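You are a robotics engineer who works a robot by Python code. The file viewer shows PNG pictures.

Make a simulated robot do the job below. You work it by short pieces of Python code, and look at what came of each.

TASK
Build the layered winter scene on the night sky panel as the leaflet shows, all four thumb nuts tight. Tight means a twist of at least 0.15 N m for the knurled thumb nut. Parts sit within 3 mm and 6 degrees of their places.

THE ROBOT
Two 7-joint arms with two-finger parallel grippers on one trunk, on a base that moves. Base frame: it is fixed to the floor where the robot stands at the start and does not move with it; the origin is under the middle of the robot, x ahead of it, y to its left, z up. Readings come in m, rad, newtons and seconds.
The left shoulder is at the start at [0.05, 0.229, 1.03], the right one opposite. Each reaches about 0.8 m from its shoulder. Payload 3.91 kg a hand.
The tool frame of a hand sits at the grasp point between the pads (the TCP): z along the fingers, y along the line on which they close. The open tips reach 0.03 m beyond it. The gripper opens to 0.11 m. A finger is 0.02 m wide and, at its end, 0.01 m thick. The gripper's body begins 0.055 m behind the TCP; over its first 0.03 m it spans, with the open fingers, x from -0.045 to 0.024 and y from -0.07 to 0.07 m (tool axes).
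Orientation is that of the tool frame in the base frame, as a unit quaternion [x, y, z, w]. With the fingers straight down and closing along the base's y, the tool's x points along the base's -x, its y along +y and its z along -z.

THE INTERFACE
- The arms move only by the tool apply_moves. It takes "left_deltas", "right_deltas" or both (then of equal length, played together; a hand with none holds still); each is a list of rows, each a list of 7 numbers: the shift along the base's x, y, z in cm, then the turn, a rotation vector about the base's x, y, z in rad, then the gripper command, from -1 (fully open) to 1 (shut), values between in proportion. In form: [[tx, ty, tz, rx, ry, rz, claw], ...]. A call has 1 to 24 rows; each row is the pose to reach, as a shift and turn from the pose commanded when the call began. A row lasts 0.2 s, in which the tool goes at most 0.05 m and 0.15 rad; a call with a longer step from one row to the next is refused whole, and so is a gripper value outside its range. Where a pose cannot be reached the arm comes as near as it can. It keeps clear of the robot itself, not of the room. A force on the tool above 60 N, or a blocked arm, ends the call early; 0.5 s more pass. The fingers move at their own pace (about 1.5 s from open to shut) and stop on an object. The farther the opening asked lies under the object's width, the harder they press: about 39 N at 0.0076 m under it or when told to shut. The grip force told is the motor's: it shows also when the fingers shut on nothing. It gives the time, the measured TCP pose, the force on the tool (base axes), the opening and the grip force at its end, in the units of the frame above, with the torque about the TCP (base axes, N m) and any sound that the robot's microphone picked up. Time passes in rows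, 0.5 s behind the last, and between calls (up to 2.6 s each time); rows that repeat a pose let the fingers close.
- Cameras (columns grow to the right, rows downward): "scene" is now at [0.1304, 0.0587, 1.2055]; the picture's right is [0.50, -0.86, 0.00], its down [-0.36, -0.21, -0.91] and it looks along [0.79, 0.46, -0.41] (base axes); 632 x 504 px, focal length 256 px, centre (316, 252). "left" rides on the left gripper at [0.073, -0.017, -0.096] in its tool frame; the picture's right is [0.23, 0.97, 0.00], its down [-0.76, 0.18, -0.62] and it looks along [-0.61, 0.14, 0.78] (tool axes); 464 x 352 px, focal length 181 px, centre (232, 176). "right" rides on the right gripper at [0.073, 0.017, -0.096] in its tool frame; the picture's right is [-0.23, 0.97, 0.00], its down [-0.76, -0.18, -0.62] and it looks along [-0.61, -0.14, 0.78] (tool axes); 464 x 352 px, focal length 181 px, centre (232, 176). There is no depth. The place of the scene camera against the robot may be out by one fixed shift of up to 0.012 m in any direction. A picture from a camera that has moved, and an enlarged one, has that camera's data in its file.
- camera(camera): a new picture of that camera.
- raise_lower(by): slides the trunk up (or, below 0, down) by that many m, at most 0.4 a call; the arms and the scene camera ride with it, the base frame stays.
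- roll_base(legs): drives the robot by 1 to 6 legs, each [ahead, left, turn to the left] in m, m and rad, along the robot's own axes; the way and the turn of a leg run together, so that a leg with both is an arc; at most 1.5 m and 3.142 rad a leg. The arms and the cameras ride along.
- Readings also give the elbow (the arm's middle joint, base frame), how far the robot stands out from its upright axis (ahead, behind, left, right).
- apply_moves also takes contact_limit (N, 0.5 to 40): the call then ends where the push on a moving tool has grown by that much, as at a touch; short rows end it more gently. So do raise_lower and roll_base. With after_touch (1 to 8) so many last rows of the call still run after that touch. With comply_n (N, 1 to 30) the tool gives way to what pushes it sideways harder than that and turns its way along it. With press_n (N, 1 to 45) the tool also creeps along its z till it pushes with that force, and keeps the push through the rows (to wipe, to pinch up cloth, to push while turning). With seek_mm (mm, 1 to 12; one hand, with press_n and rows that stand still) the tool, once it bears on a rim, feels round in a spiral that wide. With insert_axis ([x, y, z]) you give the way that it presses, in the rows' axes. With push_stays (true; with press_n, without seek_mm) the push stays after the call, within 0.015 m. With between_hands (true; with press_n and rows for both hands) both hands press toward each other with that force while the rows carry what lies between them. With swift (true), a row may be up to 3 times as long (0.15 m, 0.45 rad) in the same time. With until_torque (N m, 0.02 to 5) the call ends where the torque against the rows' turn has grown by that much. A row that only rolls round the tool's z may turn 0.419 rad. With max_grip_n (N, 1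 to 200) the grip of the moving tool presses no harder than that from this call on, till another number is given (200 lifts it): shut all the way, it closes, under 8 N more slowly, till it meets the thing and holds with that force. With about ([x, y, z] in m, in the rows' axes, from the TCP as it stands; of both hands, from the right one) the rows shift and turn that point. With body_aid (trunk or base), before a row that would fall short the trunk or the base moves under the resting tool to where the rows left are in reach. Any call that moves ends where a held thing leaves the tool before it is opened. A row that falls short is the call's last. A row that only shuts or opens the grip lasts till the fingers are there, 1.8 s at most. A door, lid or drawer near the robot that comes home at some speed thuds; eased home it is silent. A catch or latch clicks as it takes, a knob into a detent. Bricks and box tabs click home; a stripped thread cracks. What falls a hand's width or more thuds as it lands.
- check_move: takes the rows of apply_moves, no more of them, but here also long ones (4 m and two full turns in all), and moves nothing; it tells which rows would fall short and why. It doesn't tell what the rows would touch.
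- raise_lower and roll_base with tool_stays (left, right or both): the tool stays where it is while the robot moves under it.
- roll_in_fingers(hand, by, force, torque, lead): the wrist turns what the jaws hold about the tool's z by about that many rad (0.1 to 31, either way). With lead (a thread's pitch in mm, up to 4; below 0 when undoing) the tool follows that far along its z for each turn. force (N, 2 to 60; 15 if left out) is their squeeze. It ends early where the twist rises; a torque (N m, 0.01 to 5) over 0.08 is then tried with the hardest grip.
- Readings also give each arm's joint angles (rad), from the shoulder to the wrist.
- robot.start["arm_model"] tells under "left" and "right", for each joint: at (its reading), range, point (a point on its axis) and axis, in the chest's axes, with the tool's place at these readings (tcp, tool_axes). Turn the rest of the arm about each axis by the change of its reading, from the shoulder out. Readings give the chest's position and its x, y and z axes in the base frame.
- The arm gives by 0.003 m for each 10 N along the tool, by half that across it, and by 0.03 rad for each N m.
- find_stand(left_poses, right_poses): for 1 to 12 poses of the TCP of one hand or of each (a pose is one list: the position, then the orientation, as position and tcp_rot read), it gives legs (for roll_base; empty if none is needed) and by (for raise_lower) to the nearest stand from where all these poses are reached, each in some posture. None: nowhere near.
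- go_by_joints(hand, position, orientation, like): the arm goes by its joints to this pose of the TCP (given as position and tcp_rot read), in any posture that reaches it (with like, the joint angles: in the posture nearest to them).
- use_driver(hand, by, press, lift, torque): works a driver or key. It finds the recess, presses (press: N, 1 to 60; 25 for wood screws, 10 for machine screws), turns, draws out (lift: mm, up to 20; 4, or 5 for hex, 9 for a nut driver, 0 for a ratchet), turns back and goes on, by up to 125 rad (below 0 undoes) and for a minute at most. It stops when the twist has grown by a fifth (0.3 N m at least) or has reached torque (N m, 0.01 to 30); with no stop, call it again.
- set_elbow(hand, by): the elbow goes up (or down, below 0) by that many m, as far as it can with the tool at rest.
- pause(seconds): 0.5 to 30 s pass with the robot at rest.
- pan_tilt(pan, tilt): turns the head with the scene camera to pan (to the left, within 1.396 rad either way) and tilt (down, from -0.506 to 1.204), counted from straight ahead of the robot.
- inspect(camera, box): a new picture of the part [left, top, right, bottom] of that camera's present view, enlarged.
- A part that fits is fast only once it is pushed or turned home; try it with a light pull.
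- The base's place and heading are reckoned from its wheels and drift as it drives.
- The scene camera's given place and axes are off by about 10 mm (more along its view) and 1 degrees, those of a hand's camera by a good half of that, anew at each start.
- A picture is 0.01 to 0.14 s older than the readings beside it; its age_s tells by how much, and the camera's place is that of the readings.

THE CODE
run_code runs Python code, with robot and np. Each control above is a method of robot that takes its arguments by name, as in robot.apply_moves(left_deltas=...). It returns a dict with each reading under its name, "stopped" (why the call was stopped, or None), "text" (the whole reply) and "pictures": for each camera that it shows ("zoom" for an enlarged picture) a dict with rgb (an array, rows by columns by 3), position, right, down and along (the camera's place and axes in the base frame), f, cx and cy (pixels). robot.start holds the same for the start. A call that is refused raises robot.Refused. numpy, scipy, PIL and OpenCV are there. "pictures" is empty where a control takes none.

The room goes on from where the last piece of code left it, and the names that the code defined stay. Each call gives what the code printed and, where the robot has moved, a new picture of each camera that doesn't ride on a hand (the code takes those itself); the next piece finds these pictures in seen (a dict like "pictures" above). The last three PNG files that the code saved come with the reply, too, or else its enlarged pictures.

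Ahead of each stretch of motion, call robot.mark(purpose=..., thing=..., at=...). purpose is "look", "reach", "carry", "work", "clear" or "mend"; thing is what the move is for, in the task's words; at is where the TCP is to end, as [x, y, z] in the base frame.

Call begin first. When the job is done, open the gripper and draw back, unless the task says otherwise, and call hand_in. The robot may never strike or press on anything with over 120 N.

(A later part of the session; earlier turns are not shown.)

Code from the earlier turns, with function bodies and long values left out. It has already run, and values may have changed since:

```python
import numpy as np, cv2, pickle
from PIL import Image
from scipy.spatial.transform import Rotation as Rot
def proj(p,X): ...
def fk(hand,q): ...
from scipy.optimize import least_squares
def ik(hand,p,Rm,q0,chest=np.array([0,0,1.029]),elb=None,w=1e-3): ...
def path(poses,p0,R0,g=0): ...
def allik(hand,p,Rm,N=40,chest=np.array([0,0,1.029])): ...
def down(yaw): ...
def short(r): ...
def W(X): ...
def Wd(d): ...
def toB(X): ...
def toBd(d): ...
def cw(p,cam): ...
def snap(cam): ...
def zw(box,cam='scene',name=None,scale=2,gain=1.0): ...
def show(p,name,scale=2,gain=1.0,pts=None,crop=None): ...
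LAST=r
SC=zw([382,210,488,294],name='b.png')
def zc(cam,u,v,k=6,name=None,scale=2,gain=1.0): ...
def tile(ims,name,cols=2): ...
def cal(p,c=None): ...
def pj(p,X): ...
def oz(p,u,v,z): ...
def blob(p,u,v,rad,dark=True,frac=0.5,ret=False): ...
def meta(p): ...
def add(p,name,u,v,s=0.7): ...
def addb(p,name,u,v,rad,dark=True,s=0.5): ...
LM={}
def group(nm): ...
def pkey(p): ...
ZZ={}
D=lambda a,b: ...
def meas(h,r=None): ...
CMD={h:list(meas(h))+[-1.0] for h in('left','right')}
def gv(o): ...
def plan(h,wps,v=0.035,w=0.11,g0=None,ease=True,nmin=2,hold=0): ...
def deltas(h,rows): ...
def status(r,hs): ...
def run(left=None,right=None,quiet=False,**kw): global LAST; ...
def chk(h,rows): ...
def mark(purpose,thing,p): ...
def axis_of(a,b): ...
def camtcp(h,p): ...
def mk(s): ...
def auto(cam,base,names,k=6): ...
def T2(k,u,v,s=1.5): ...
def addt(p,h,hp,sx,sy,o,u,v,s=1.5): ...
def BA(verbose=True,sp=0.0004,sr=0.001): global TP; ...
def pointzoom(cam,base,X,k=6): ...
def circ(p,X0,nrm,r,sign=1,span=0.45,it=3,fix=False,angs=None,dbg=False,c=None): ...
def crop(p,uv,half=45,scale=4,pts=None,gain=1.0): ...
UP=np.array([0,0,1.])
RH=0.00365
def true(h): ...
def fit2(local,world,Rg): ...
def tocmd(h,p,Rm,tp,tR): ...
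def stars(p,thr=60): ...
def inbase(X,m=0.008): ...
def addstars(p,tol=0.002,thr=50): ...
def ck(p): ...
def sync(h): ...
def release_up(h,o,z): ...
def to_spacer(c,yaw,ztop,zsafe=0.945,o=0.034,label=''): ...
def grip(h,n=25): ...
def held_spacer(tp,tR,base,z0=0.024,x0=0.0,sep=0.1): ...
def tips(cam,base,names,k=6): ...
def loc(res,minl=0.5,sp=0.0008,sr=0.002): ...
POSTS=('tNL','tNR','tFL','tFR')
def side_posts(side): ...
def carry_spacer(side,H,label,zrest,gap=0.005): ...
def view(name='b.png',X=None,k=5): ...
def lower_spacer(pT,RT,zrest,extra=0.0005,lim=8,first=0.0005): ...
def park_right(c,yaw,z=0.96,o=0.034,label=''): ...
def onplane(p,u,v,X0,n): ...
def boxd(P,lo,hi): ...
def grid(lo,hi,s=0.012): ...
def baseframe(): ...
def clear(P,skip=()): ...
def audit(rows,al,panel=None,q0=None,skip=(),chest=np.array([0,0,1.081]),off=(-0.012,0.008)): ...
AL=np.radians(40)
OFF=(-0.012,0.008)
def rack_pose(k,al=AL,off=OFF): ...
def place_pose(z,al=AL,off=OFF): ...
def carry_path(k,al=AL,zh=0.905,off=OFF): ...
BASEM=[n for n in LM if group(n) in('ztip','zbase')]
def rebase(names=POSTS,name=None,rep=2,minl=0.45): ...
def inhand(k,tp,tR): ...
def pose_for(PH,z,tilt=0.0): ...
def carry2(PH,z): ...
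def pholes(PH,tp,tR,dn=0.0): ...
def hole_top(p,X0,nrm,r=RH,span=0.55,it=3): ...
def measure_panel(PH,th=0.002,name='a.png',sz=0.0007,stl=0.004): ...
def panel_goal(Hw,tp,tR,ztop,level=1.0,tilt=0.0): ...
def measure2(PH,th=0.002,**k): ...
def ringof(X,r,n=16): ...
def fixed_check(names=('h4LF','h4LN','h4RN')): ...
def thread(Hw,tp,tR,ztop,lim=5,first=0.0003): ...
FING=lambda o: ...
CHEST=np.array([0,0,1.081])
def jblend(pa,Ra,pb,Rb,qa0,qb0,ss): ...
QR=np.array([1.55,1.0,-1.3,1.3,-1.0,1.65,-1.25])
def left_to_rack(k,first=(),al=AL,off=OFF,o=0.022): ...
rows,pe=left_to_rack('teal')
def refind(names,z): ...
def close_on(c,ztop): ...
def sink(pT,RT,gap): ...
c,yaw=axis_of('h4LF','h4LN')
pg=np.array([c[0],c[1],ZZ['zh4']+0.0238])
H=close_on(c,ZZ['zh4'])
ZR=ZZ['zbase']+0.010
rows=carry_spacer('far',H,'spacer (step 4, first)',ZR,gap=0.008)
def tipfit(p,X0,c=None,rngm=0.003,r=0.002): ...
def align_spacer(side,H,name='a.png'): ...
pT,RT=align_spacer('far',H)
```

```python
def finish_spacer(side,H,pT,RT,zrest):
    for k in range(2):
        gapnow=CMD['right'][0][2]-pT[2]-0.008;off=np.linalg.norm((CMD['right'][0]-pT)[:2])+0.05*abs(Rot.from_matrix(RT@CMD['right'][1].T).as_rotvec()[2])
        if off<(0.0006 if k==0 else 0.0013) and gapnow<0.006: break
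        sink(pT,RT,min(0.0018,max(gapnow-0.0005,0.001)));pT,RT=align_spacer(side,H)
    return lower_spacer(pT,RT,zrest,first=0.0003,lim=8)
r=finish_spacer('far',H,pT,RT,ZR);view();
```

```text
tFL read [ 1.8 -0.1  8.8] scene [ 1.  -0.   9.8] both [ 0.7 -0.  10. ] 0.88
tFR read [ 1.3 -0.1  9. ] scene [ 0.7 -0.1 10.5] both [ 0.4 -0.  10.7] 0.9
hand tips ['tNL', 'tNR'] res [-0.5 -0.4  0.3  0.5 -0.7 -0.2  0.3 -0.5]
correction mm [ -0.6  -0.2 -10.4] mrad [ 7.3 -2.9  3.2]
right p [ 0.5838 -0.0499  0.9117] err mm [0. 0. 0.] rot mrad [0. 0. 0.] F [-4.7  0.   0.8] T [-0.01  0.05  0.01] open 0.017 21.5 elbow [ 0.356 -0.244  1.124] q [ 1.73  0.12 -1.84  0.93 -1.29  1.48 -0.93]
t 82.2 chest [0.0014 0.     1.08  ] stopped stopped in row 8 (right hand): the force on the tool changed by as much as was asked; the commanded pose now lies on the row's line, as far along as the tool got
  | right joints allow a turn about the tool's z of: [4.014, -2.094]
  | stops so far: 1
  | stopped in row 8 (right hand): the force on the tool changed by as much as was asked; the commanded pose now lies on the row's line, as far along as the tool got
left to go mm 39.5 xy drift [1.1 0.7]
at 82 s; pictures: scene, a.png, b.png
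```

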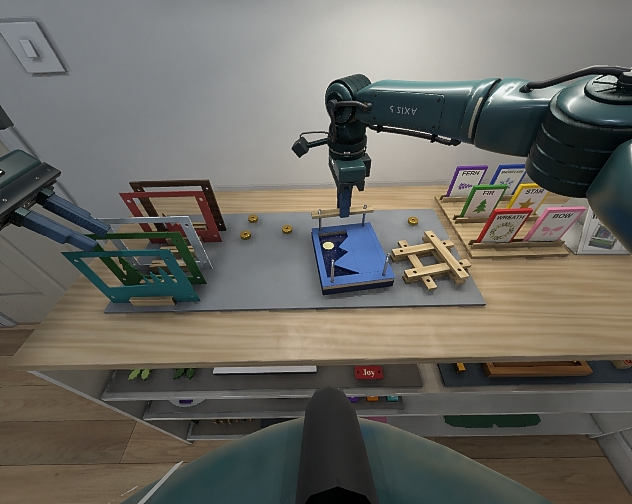

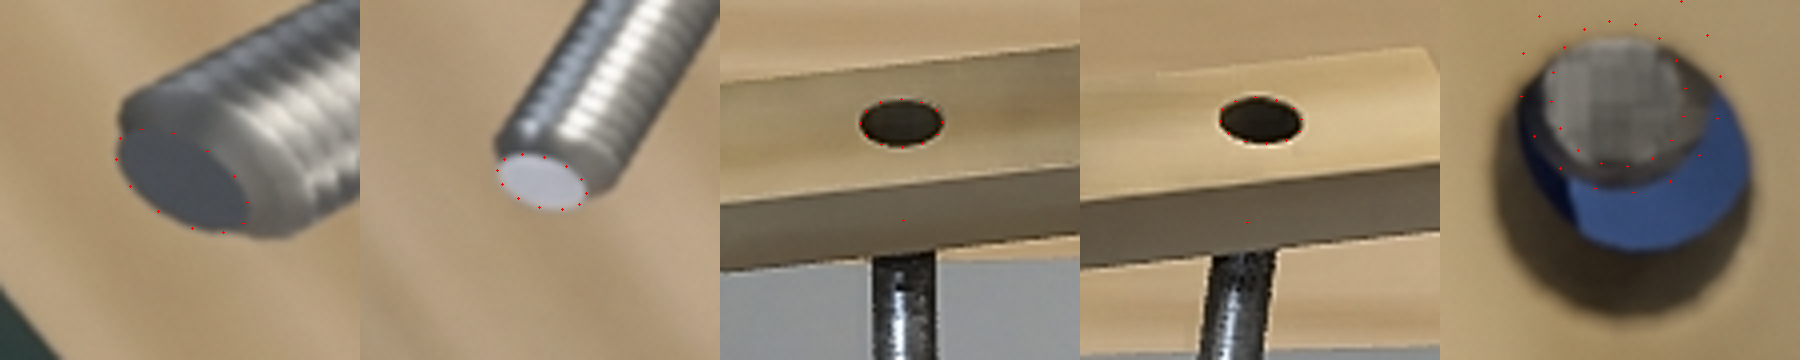

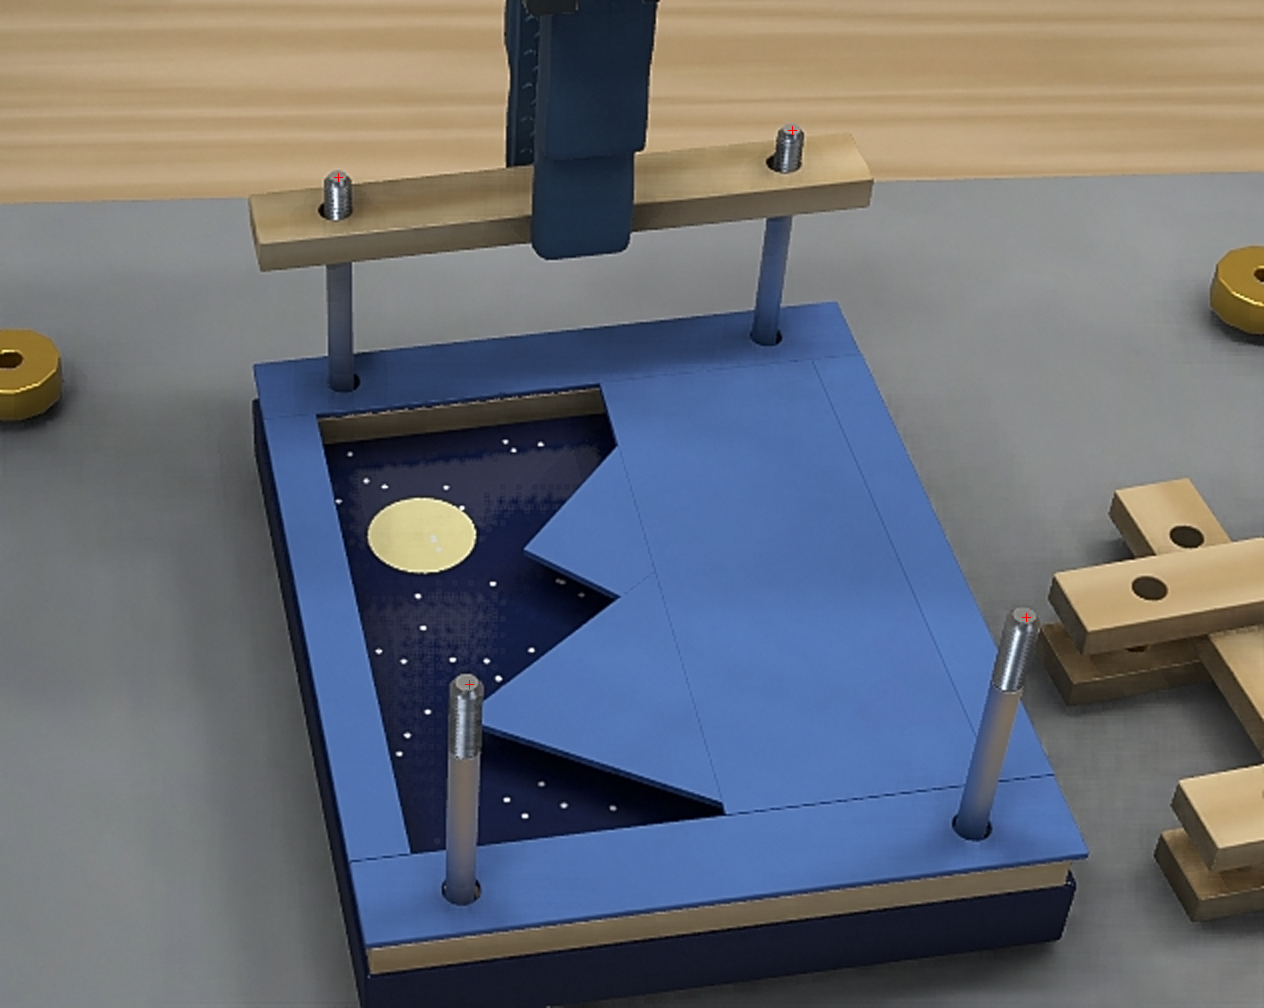

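```python
p_,R_,_=CMD['right'];zend=pT[2]-(ZZ['ztip']-(ZR+0.008))-0.0005
pn=p_+[-0.0007,-0.0003,0]
rows=[(np.array([pn[0],pn[1],z]),R_,1.0) for z in np.linspace(p_[2],zend,9)[1:]]
r=run(right=rows,contact_limit=12,comply_n=2);tp,tR,_=sync('right');print((tp[2]-zend)*1000,(tp-pT)*1000);view();
```

```text
right p [ 0.5849 -0.05    0.9101] err mm [0. 0. 0.] rot mrad [0. 0. 0.] F [-0.6 -0.4  0.8] T [0.01 0.03 0.02] open 0.017 22.0 elbow [ 0.356 -0.249  1.124] q [ 1.73  0.12 -1.84  0.94 -1.3   1.47 -0.92]
t 83.3 chest [ 0.0016 -0.      1.08  ] stopped stopped in row 3 (right hand): the force on the tool changed by as much as was asked; the commanded pose now lies on the row's line, as far along as the tool got
  | right joints allow a turn about the tool's z of: [4.014, -2.094]
  | stops so far: 1
  | stopped in row 3 (right hand): the force on the tool changed by as much as was asked; the commanded pose now lies on the row's line, as far along as the tool got
39.87455813127572 [  1.7862   0.6001 -10.8194]
at 83 s; pictures: scene, b.png
```

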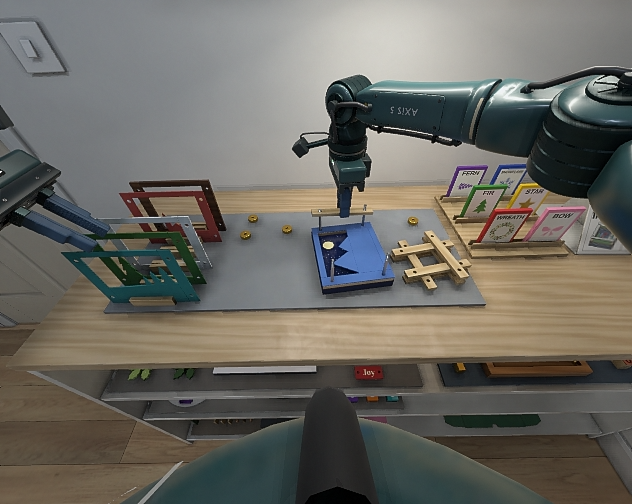

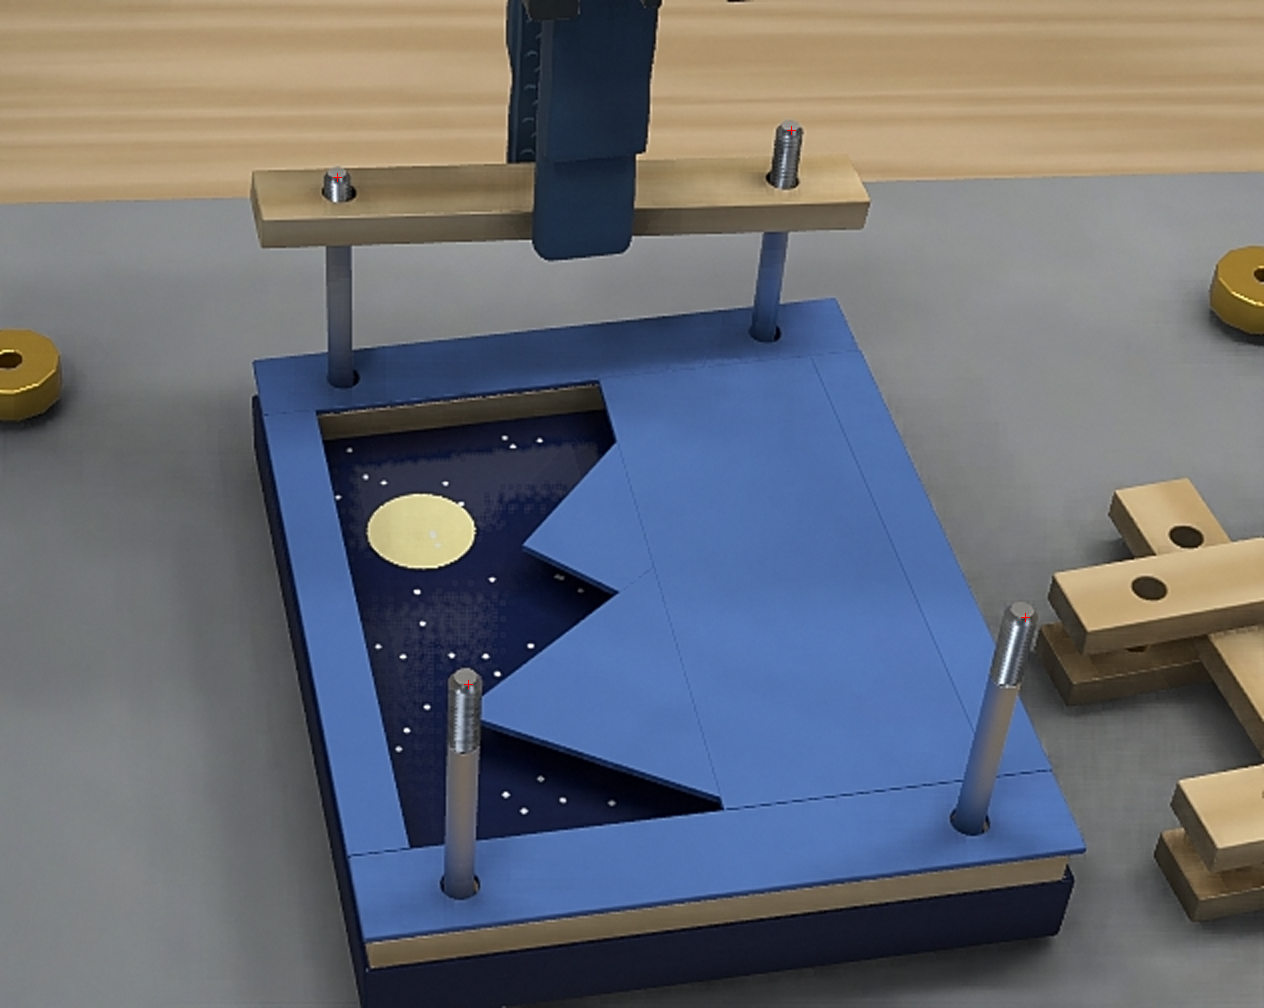

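```python
rebase(name='c.png')
tp,tR,Rb_=sync('right');S=snap('scene')
Hs=pointzoom('scene',S,tp+tR@[0,0,0.04]);Ha=pointzoom('right',Rb_,tp+tR@[0.055,0,0.02],4);Hb=pointzoom('right',Rb_,tp+tR@[-0.055,0,0.028],6)
tile([show(Ha,None,1.5,pts=pj(Ha,ringof(LM['tFL'],0.002))),show(Hb,None,1.5,pts=pj(Hb,ringof(LM['tFR'],0.002)))],'a.png');show(Hs,'b.png',2,pts=[pj(Hs,LM[n]-[0,0,d]) for n in('tFL','tFR') for d in(0,)])
p=pointzoom('scene',S,LM['tNL']-[0,0,0.018]);print('thread end',[ (d,pj(p,LM['tNL']-[0.003,0,d]).round(1)) for d in(0.016,0.018,0.020,0.022)])
Image.fromarray(crop(p,pj(p,LM['tNL']-[0,0,0.012]),50,8,[pj(p,LM['tNL']-[0.003,0,d]) for d in(0.016,0.018,0.020,0.022)])).save('c.png')
```

```text
base moved [1.11 0.49] 3.7 mrad; res {'tNL': [0.74, 0.1], 'tFL': [-0.74, -0.1]}
thread end [(0.016, array([314.4, 255.6])), (0.018, array([314.3, 260.1])), (0.02, array([314.1, 264.5])), (0.022, array([314. , 268.9]))]
at 83 s; pictures: a.png, b.png, c.png
```

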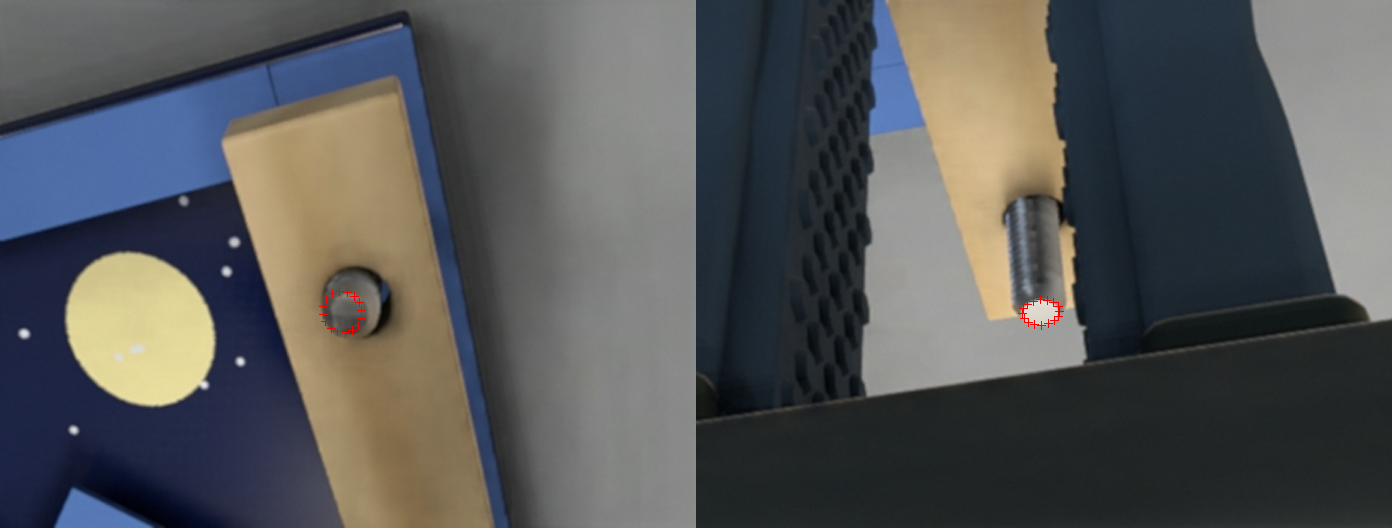

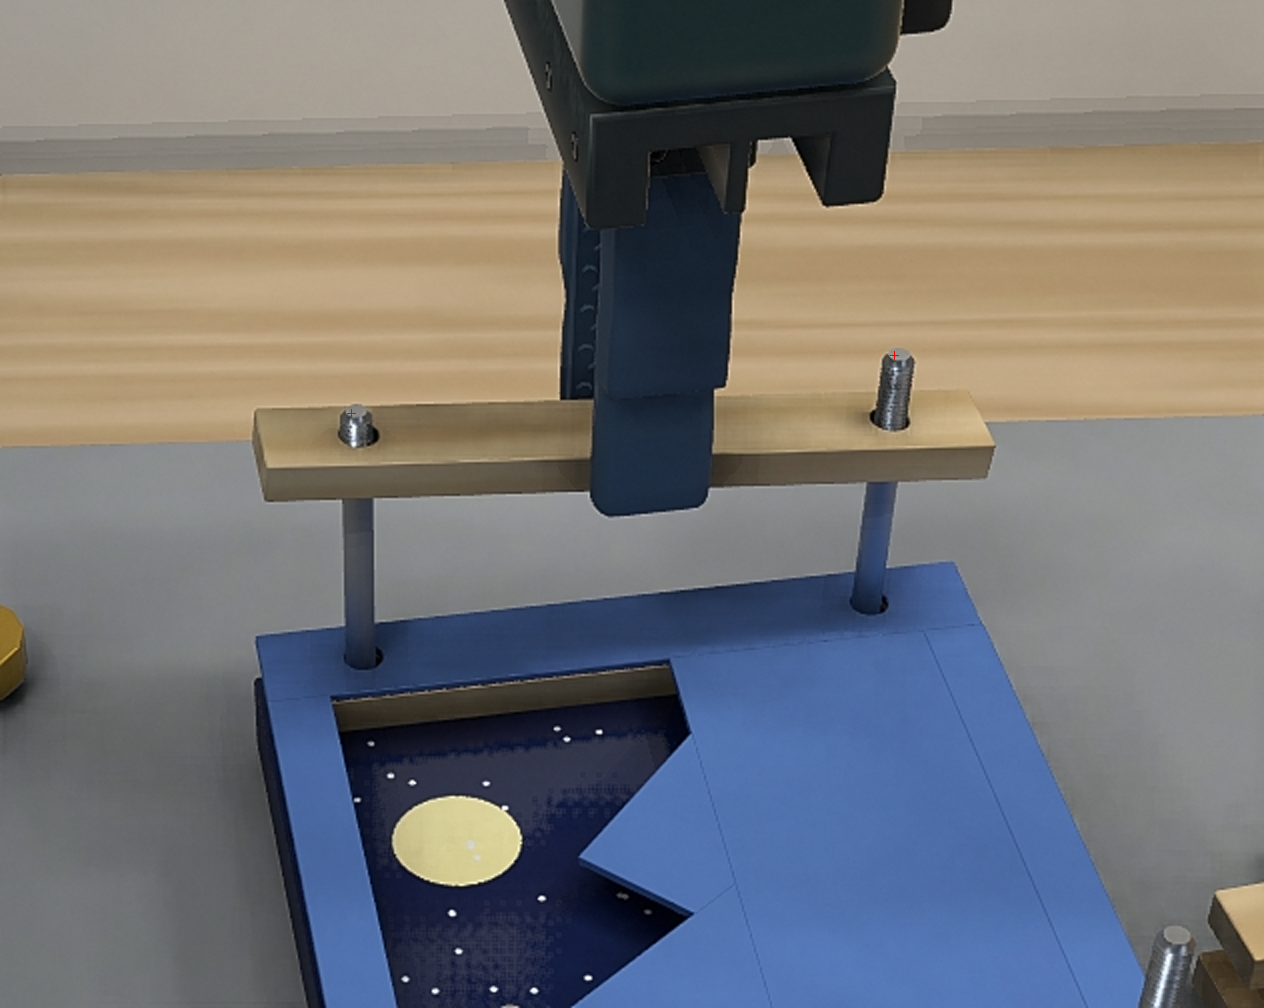

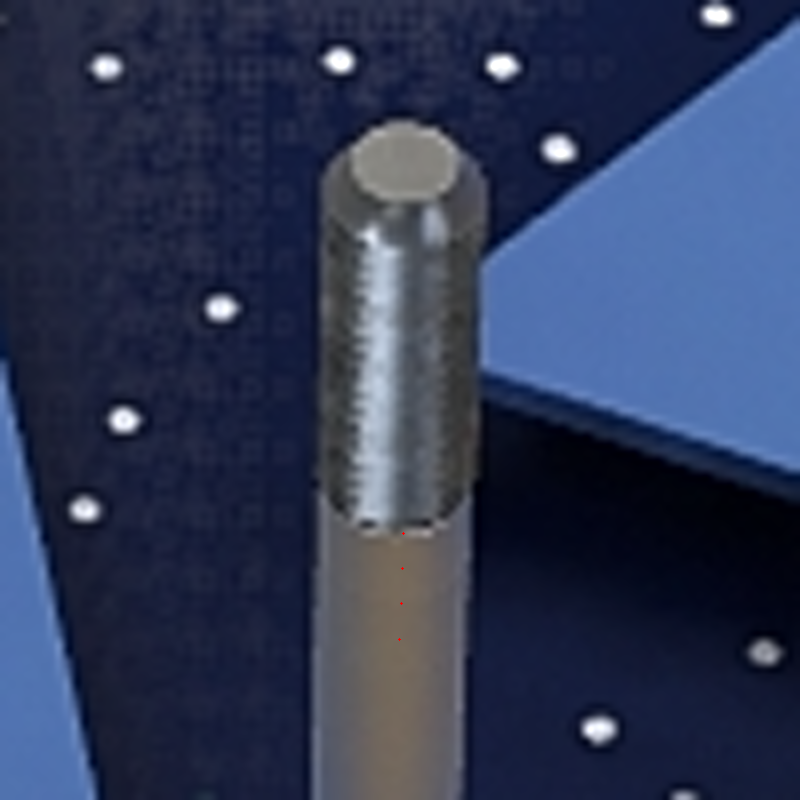

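```python
def rebase(names=POSTS,name=None,rep=2,minl=0.55):
    S=snap('scene');obs={};ims=[]
    for k in range(rep):
        for n in names:
            p=pointzoom('scene',S,LM[n]);a=tipfit(p,LM[n])
            if a['inl']>=minl: obs.setdefault(n,[]).append(a['X'])
            if k==0: ims.append(crop(p,a['uv'],20,9,a['ring']))
    ns=list(obs)
    while True:
        A_=np.array([LM[n] for n in ns]);B_=np.array([np.mean(obs[n],0) for n in ns])
        a=A_-A_.mean(0);b=B_-B_.mean(0);th=np.arctan2((a[:,0]*b[:,1]-a[:,1]*b[:,0]).sum(),(a[:,0]*b[:,0]+a[:,1]*b[:,1]).sum());Rz=Rot.from_euler('z',th).as_matrix()
        res=B_-(a@Rz.T+B_.mean(0));e=np.linalg.norm(res,axis=1)
        if e.max()>0.0003 and len(ns)>3: ns.pop(int(e.argmax()))
        else: break
    print('base moved',((B_.mean(0)-A_.mean(0))*1000).round(2)[:2],round(th*1000,1),'mrad; res',{n:(res[i]*1000).round(2)[:2].tolist() for i,n in enumerate(ns)})
    if name: tile(ims,name,4)
    assert len(ns)>=3 and e.max()<0.0004
    for n in BASEM: LM[n]=Rz@(LM[n]-A_.mean(0))+B_.mean(0)
rebase(name='c.png')
cs=[oz(SC,u/2,v/2,ZZ['zh5']) for u,v in [(288,655),(335,738),(1112,592),(1046,518)]];print([round(float(np.linalg.norm(cs[i]-cs[(i+1)%4])),4) for i in range(4)])
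hob=[]
for n in POSTS:
    p=pointzoom('right',Rb_,LM[n]);a=tipfit(p,LM[n]);print(n,((a['X']-LM[n])*1000).round(1),a['inl'],a['r'])
    if a['inl']>0.7: hob.append((p,n,a))
Ls_,Ws_=0.0693,0.009
cob=[(Hs,(1,1),(253/2,409/2)),(Hs,(1,-1),(265/2,470/2)),(Hs,(-1,1),(970/2,391/2)),(Hs,(-1,-1),(995/2,445/2)),(Ha,(1,-1),(222/1.5,143/1.5)),(Ha,(1,1),(400/1.5,94/1.5)),(Hb,(-1,-1),((988-696)/1.5,320/1.5))]
def T(x): return tp+x[:3],Rot.from_rotvec(x[3:6]).as_matrix()@tR
def SPt(x,loc_): return np.array([H[:,0].mean()+x[6],0,H[:,2].mean()+x[7]])+Rot.from_euler('y',x[8]).apply(loc_)
def f(x):
    t,Rm=T(x);e=[(pj(p,tp+tR@(Rm.T@(LM[n]-t)))-a['uv'])/1.0 for p,n,a in hob]
    for p,(sx,sy),uv in cob:
        P=SPt(x,[sx*x[9],sy*x[10],0]);e.append((pj(p,t+Rm@P if p['cam']=='scene' else tp+tR@P)-uv)/1.0)
    return np.concatenate(e+[x[:9]/[.0012,.0012,.0012,.003,.003,.003,.002,.002,.3],(x[9:]-[Ls_,Ws_])/0.0003])
s=least_squares(f,[0]*9+[Ls_,Ws_],x_scale=1e-3);t,Rm=T(s.x);print((s.x*1000).round(1),s.fun.round(1))
for sx,n in((1,'tFL'),(-1,'tFR')): print(n,'top',((t+Rm@SPt(s.x,[sx*0.05,0,0])-LM[n])*1000).round(2),'bottom',((t+Rm@SPt(s.x,[sx*0.05,0,0.008])-LM[n])*1000).round(2))
```

```text
base moved [ 0.56 -0.4 ] -5.8 mrad; res {'tNL': [0.06, 0.03], 'tNR': [0.03, 0.01], 'tFL': [-0.1, -0.04], 'tFR': [0.01, 0.01]}
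[0.0179, 0.1366, 0.0174, 0.136]
tNL [0.5 0.8 0. ] 0.8888888888888888 0.001967312102393
tNR [0.2 1.3 0. ] 0.8472222222222222 0.0019984669815465007
tFL [0.  2.5 0. ] 0.4722222222222222 0.0024476879326975507
tFR [-0.4  0.8  0. ] 0.9722222222222222 0.0019985898795208596
[ 0.3  0.2  0.8 -0.6 -1.8  4.5 -1.   0.7 96.2 68.3  9. ] [ 0.4  0.3 -0.1  0.1 -0.7  0.2 -0.1  0.4  0.4 -0.2 -0.  -0.6  1.7  1.1 -1.2 -0.2 -1.  -0.   0.8 -0.   0.2  0.1  0.7 -0.2 -0.6  1.5 -0.5  0.3  0.3 -3.2  0.1]
tFL top [ 0.38 -0.54 -6.02] bottom [  0.34   0.2  -13.99]
tFR top [  0.69  -0.06 -15.28] bottom [  0.65   0.68 -23.25]
at 83 s; pictures: c.png
```

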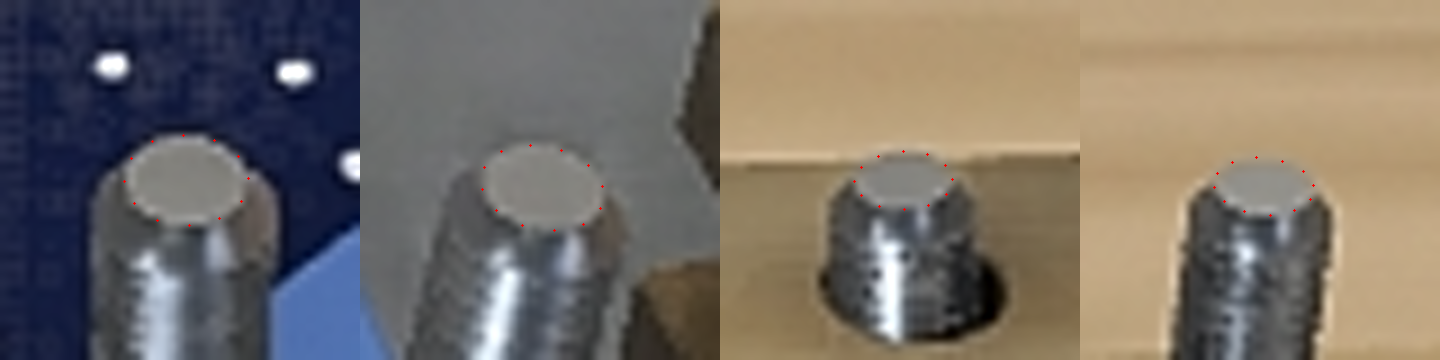

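```python
Hn=np.array([SPt(s.x,[0.05,0,0]),SPt(s.x,[-0.05,0,0])]);PHI=s.x[8]
CMD['right'][0]=t.copy();CMD['right'][1]=Rm.copy()
Rl=down(np.arctan2(Rm[1,0],Rm[0,0]))@Rot.from_euler('y',-PHI).as_matrix()
pT,RT=fit2(Hn,[LM['tFL'],LM['tFR']],Rl);pl=pT+[0,0,-0.006]
print((pl-t)*1000,Rot.from_matrix(RT@Rm.T).as_rotvec())
mark('mend','spacer (step 4, first), tilted on the posts',pl)
rows=plan('right',[(pl,RT,1.0)],v=0.003,w=0.025,ease=False)
r=run(right=rows+[rows[-1]]*2)
tp,tR,Rb_=sync('right');S=snap('scene')
Hs=pointzoom('scene',S,tp+tR@[0,0,0.04]);Ha=pointzoom('right',Rb_,tp+tR@[0.055,0,0.02],6);Hb=pointzoom('right',Rb_,tp+tR@[-0.055,0,0.028],6)
tile([show(Ha,None,1.5),show(Hb,None,1.5)],'a.png');show(Hs,'b.png',2,pts=[pj(Hs,LM[n]) for n in('tFL','tFR')]);
```

```text
[-0.6624  2.6224  4.5915] [-0.0929 -0.005  -0.0034]
right p [ 0.5843 -0.0472  0.9151] err mm [ 0.1 -0.8 -0.6] rot mrad [ 2.1 -0.1 -0.2] F [-0.6  0.5 -0.2] T [-0.02 -0.04 -0.01] open 0.017 21.6 elbow [ 0.358 -0.227  1.128] q [ 1.75  0.06 -1.87  0.89 -1.32  1.52 -0.91]
t 84.6 chest [0.0017 0.0001 1.0801] stopped None
  | right joints allow a turn about the tool's z of: [4.014, -2.094]
  | stops so far: 1
at 85 s; pictures: scene, a.png, b.png
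```

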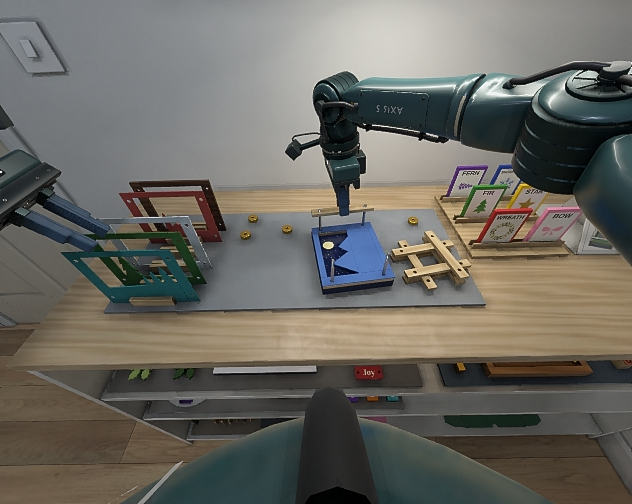

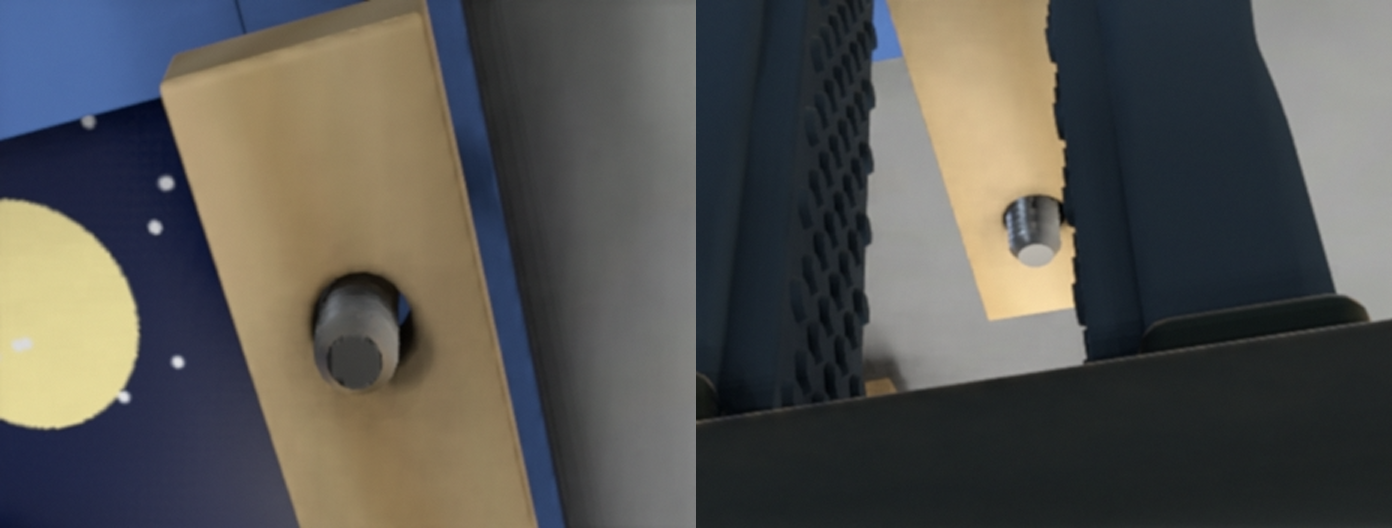

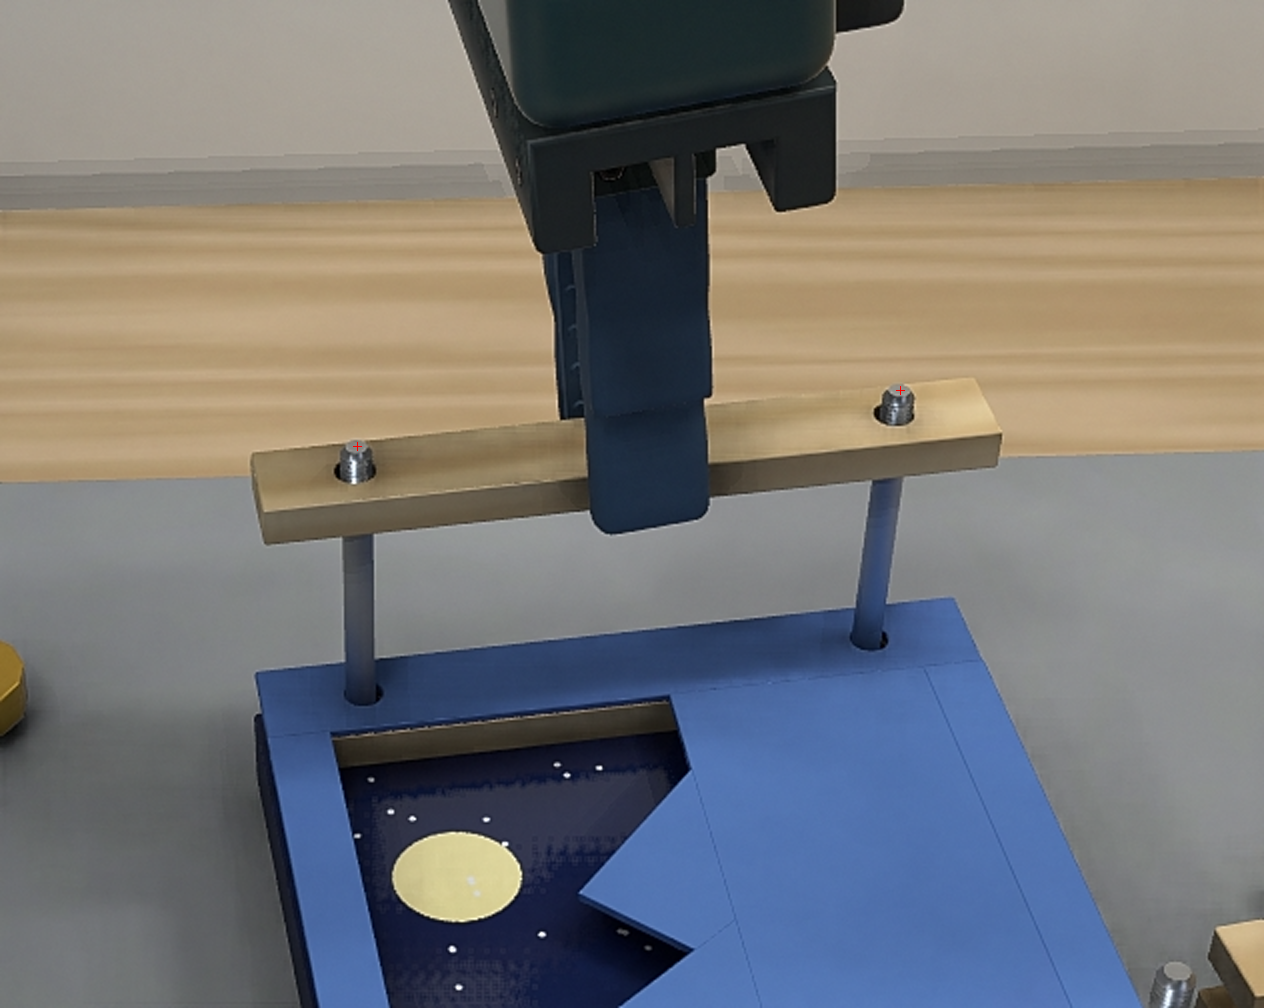

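```python
p_,R_,_=CMD['right'];zend=p_[2]-(ZZ['ztip']-0.006-(ZR+0.008))-0.0005
pn=p_+[-0.0005,-0.0003,0]
mark('carry','spacer (step 4, first)',[pn[0],pn[1],zend])
rows=[(pn,R_,1.0)]+[(np.array([pn[0],pn[1],z]),R_,1.0) for z in np.linspace(p_[2],zend,11)[1:]]
r=run(right=rows,contact_limit=6);tp,tR,_=sync('right');print((tp[2]-zend)*1000,(tp-pn)*1000);view();
```

```text
right p [ 0.5824 -0.0463  0.8706] err mm [-2.7  0.5 -0.7] rot mrad [1.7 0.8 1. ] F [ 1.5 -1.4  1.4] T [-0.07 -0.04  0.06] open 0.017 22.0 elbow [ 0.362 -0.228  1.106] q [ 1.68  0.06 -1.9   0.9  -1.36  1.45 -0.9 ]
t 87.2 chest [ 0.0015 -0.      1.0802] stopped None
  | right joints allow a turn about the tool's z of: [4.014, -2.094]
  | stops so far: 1
-1.6692131708954117 [ -0.8803   0.5752 -46.3632]
at 87 s; pictures: scene, b.png
```

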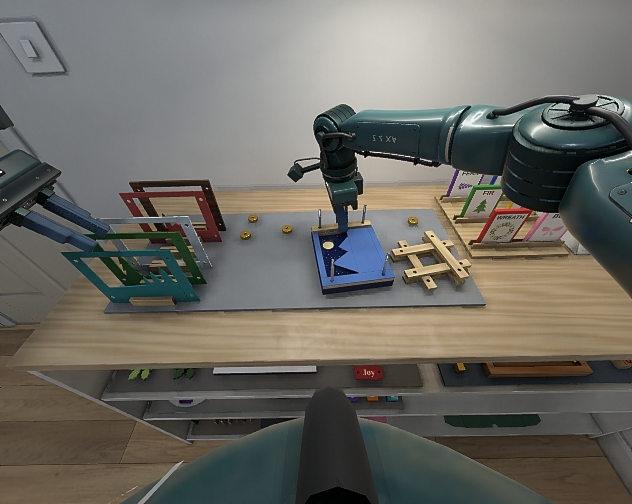

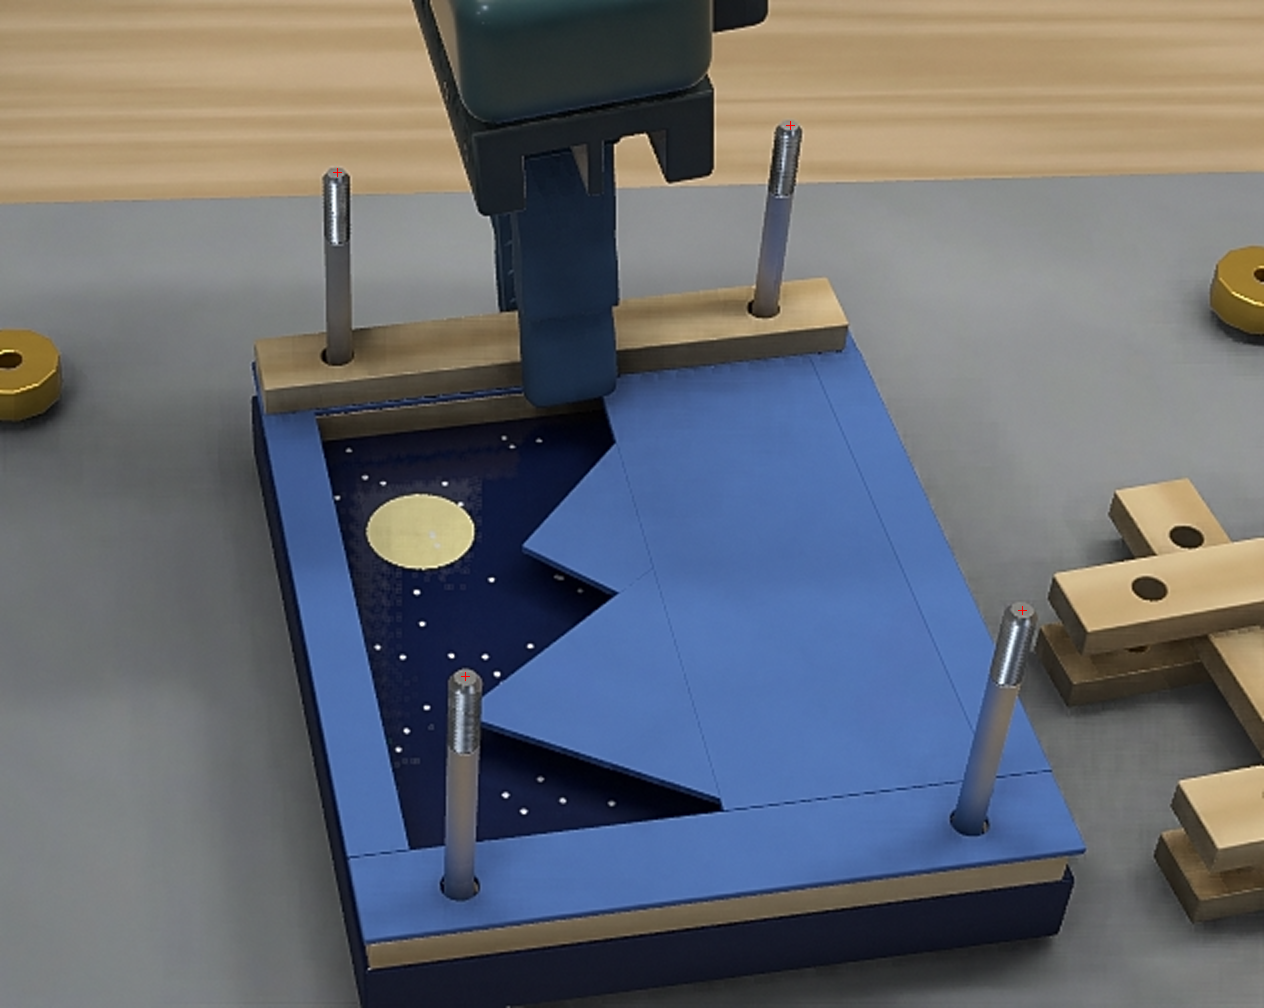

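```python
def to_spacer(c,yaw,ztop,zsafe=0.945,o=0.034,label=''):
    p,Rm,g=CMD['right'];pg=np.array([c[0],c[1],ztop+0.0233]);Rg=down(yaw);Ru=down(np.arctan2(Rm[1,0],Rm[0,0]))
    up=np.array([p[0],p[1],max(zsafe-0.008,p[2]+0.015)]);d=pg-up;d[2]=0;d/=np.linalg.norm(d)
    mark('reach',label,pg)
    rows=[(p,Rm,gv(0.03))]*2+plan('right',[(up,Ru,gv(0.03)),(up+d*0.015+[0,0,0.014],Ru,gv(o)),(np.array([pg[0],pg[1],zsafe])-d*0.02,Rg,gv(o)),(pg+[0,0,0.035],Rg,gv(o)),(pg,Rg,gv(o))],v=0.04,w=0.13)
    print(len(rows),chk('right',rows));return rows
refind(['h4RF','h4RN'],ZZ['zh4'])
c,yaw=axis_of('h4RF','h4RN')
r=run(right=to_spacer(c,yaw,ZZ['zh4'],label='spacer (step 4, second)'))
H=close_on(c,ZZ['zh4']);rebase()
rows=carry_spacer('near',H,'spacer (step 4, second)',ZR,gap=0.008);print(chk('right',rows))
r=run(right=rows);pT,RT=align_spacer('near',H)
sink(pT,RT,0.002);pT,RT=align_spacer('near',H)
```

```text
h4RF [-0.1 -0.2  0. ] 0.93 3.67
h4RN [-0.1 -0.2  0. ] 1.0 3.69
20 every row is in reach
right p [ 0.4971 -0.2533  0.8663] err mm [-0.3  1.4  2.4] rot mrad [ 8.6  5.2 -0.9] F [-0.4  0.2  0.2] T [-0.02 -0.   -0.03] open 0.034 0.1 elbow [ 0.276 -0.439  1.137] q [ 1.86  0.8  -2.06  1.63 -1.37  1.29  0.55]
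t 91.8 chest [0.0007 0.0007 1.0781] stopped None
  | right joints allow a turn about the tool's z of: [2.443, -3.491]
  | stops so far: 1
spacer in tool [-0.2  1.7 24.4]
opening 0.0172 22.2
holes in tool [[50.4, -0.1, 25.3], [-49.6, -0.1, 25.3]] [1.0, 1.0] [np.float64(3.65), np.float64(3.66)]
base moved [0.05 0.18] 1.3 mrad; res {'tNL': [0.02, 0.01], 'tNR': [0.01, 0.01], 'tFL': [-0.03, -0.01]}
every row is in reach
right p [ 0.437  -0.0706  0.9372] err mm [ 1.  -2.  -0.9] rot mrad [ 2.  -6.  -5.3] F [ 0.5 -0.6  0.1] T [ 0.02  0.05 -0.01] open 0.0172 22.8 elbow [ 0.322 -0.347  1.17 ] q [ 1.89  0.46 -1.82  1.77 -1.31  1.41 -0.45]
t 97.7 chest [0.0013 0.0008 1.0816] stopped None
  | right joints allow a turn about the tool's z of: [3.84, -2.443]
  | stops so far: 1
tNL read [ 1.5 -2.1 14.2] scene [ 1.9 -2.5 14.7] both [ 1.8 -2.5 14.8] 1.0
tNR read [ 0.9 -2.2 14.2] scene [ 1.3 -2.6 14.8] both [ 1.3 -2.6 14.8] 0.96
hand tips ['tFR'] res [ 0.1  0.  -0.1  0.1 -0.3 -0.4]
correction mm [ -1.4   2.5 -14.8] mrad [-1.1  5.4  5.8]
tNL read [-1.3  1.5 10.1] scene [-0.7  1.2 11.1] both [-0.7  1.2 11.1] 1.0
tNR read [-1.   1.5 10.1] scene [-0.5  1.3 11.1] both [-0.5  1.3 11.1] 0.99
hand tips [] res [ 0.   0.1 -0.1 -0. ]
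correction mm [  0.8  -1.2 -11.1] mrad [-1.5  7.2 -2.3]
at 98 s; pictures: scene, a.png
```

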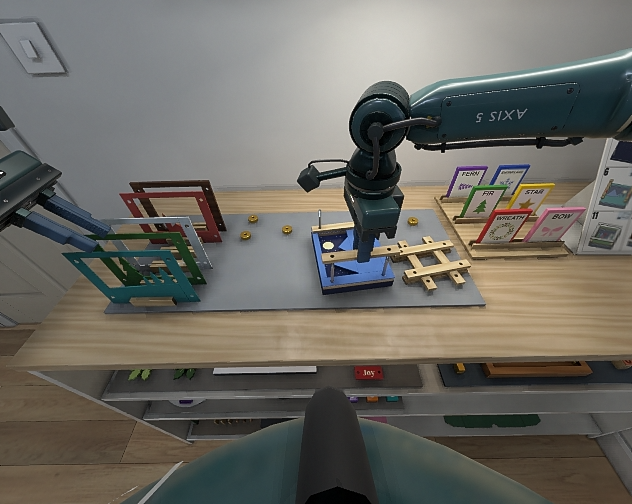

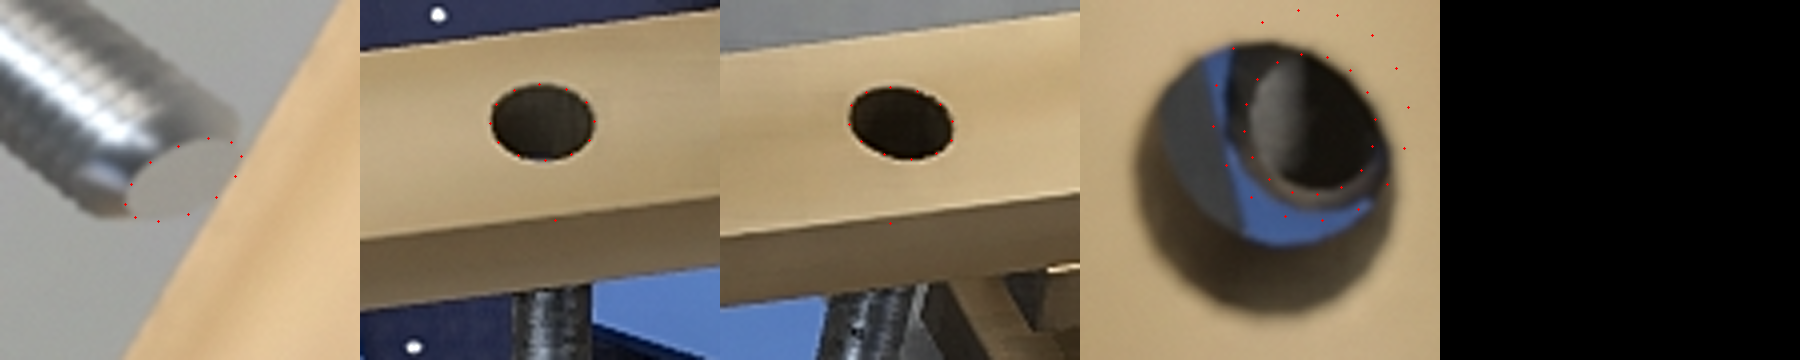

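```python
def lower_spacer(pT,RT,zrest,extra=0.0005,lim=8,gain=0.6,comply=1.5):
    p_,R_,_=CMD['right'];Rn=Rot.from_rotvec(Rot.from_matrix(RT@R_.T).as_rotvec()*[0,0,gain]).as_matrix()@R_
    xy=p_[:2]+gain*(pT-p_)[:2];zend=pT[2]-(ZZ['ztip']-(zrest+0.008))-extra;gap=p_[2]-pT[2]-0.008
    z=p_[2]-max(gap-0.0005,0.001);zs=[z,z-0.003]+list(np.linspace(z-0.003,zend,int(np.ceil((z-0.003-zend)/0.005))+1)[1:])
    kw=dict(comply_n=comply) if comply else {}
    r=run(right=[(np.array([xy[0],xy[1],zz]),Rn,1.0) for zz in zs],contact_limit=lim,**kw);tp,tR,_=sync('right')
    r['togo']=tp[2]-zend-extra;print('left to go mm',round(r['togo']*1000,1),'xy drift',((tp-pT)*1000).round(1)[:2],'rot',(Rot.from_matrix(tR@Rn.T).as_rotvec()*1000).round(1));return r
r=lower_spacer(pT,RT,ZR);view();
```

```text
right p [ 0.435  -0.0697  0.8722] err mm [-0.7 -1.5  0.8] rot mrad [-0.7  2.8  3.7] F [-0.7 -1.7  0.5] T [-0.09  0.02 -0.01] open 0.0172 23.0 elbow [ 0.335 -0.347  1.135] q [ 1.78  0.44 -1.89  1.78 -1.44  1.31 -0.42]
t 101.5 chest [0.0013 0.0007 1.0816] stopped None
  | right joints allow a turn about the tool's z of: [3.491, -2.443]
  | stops so far: 1
left to go mm 0.3 xy drift [-0.8  0.8] rot [-0.2  2.5 -0.7]
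at 102 s; pictures: scene, b.png
```

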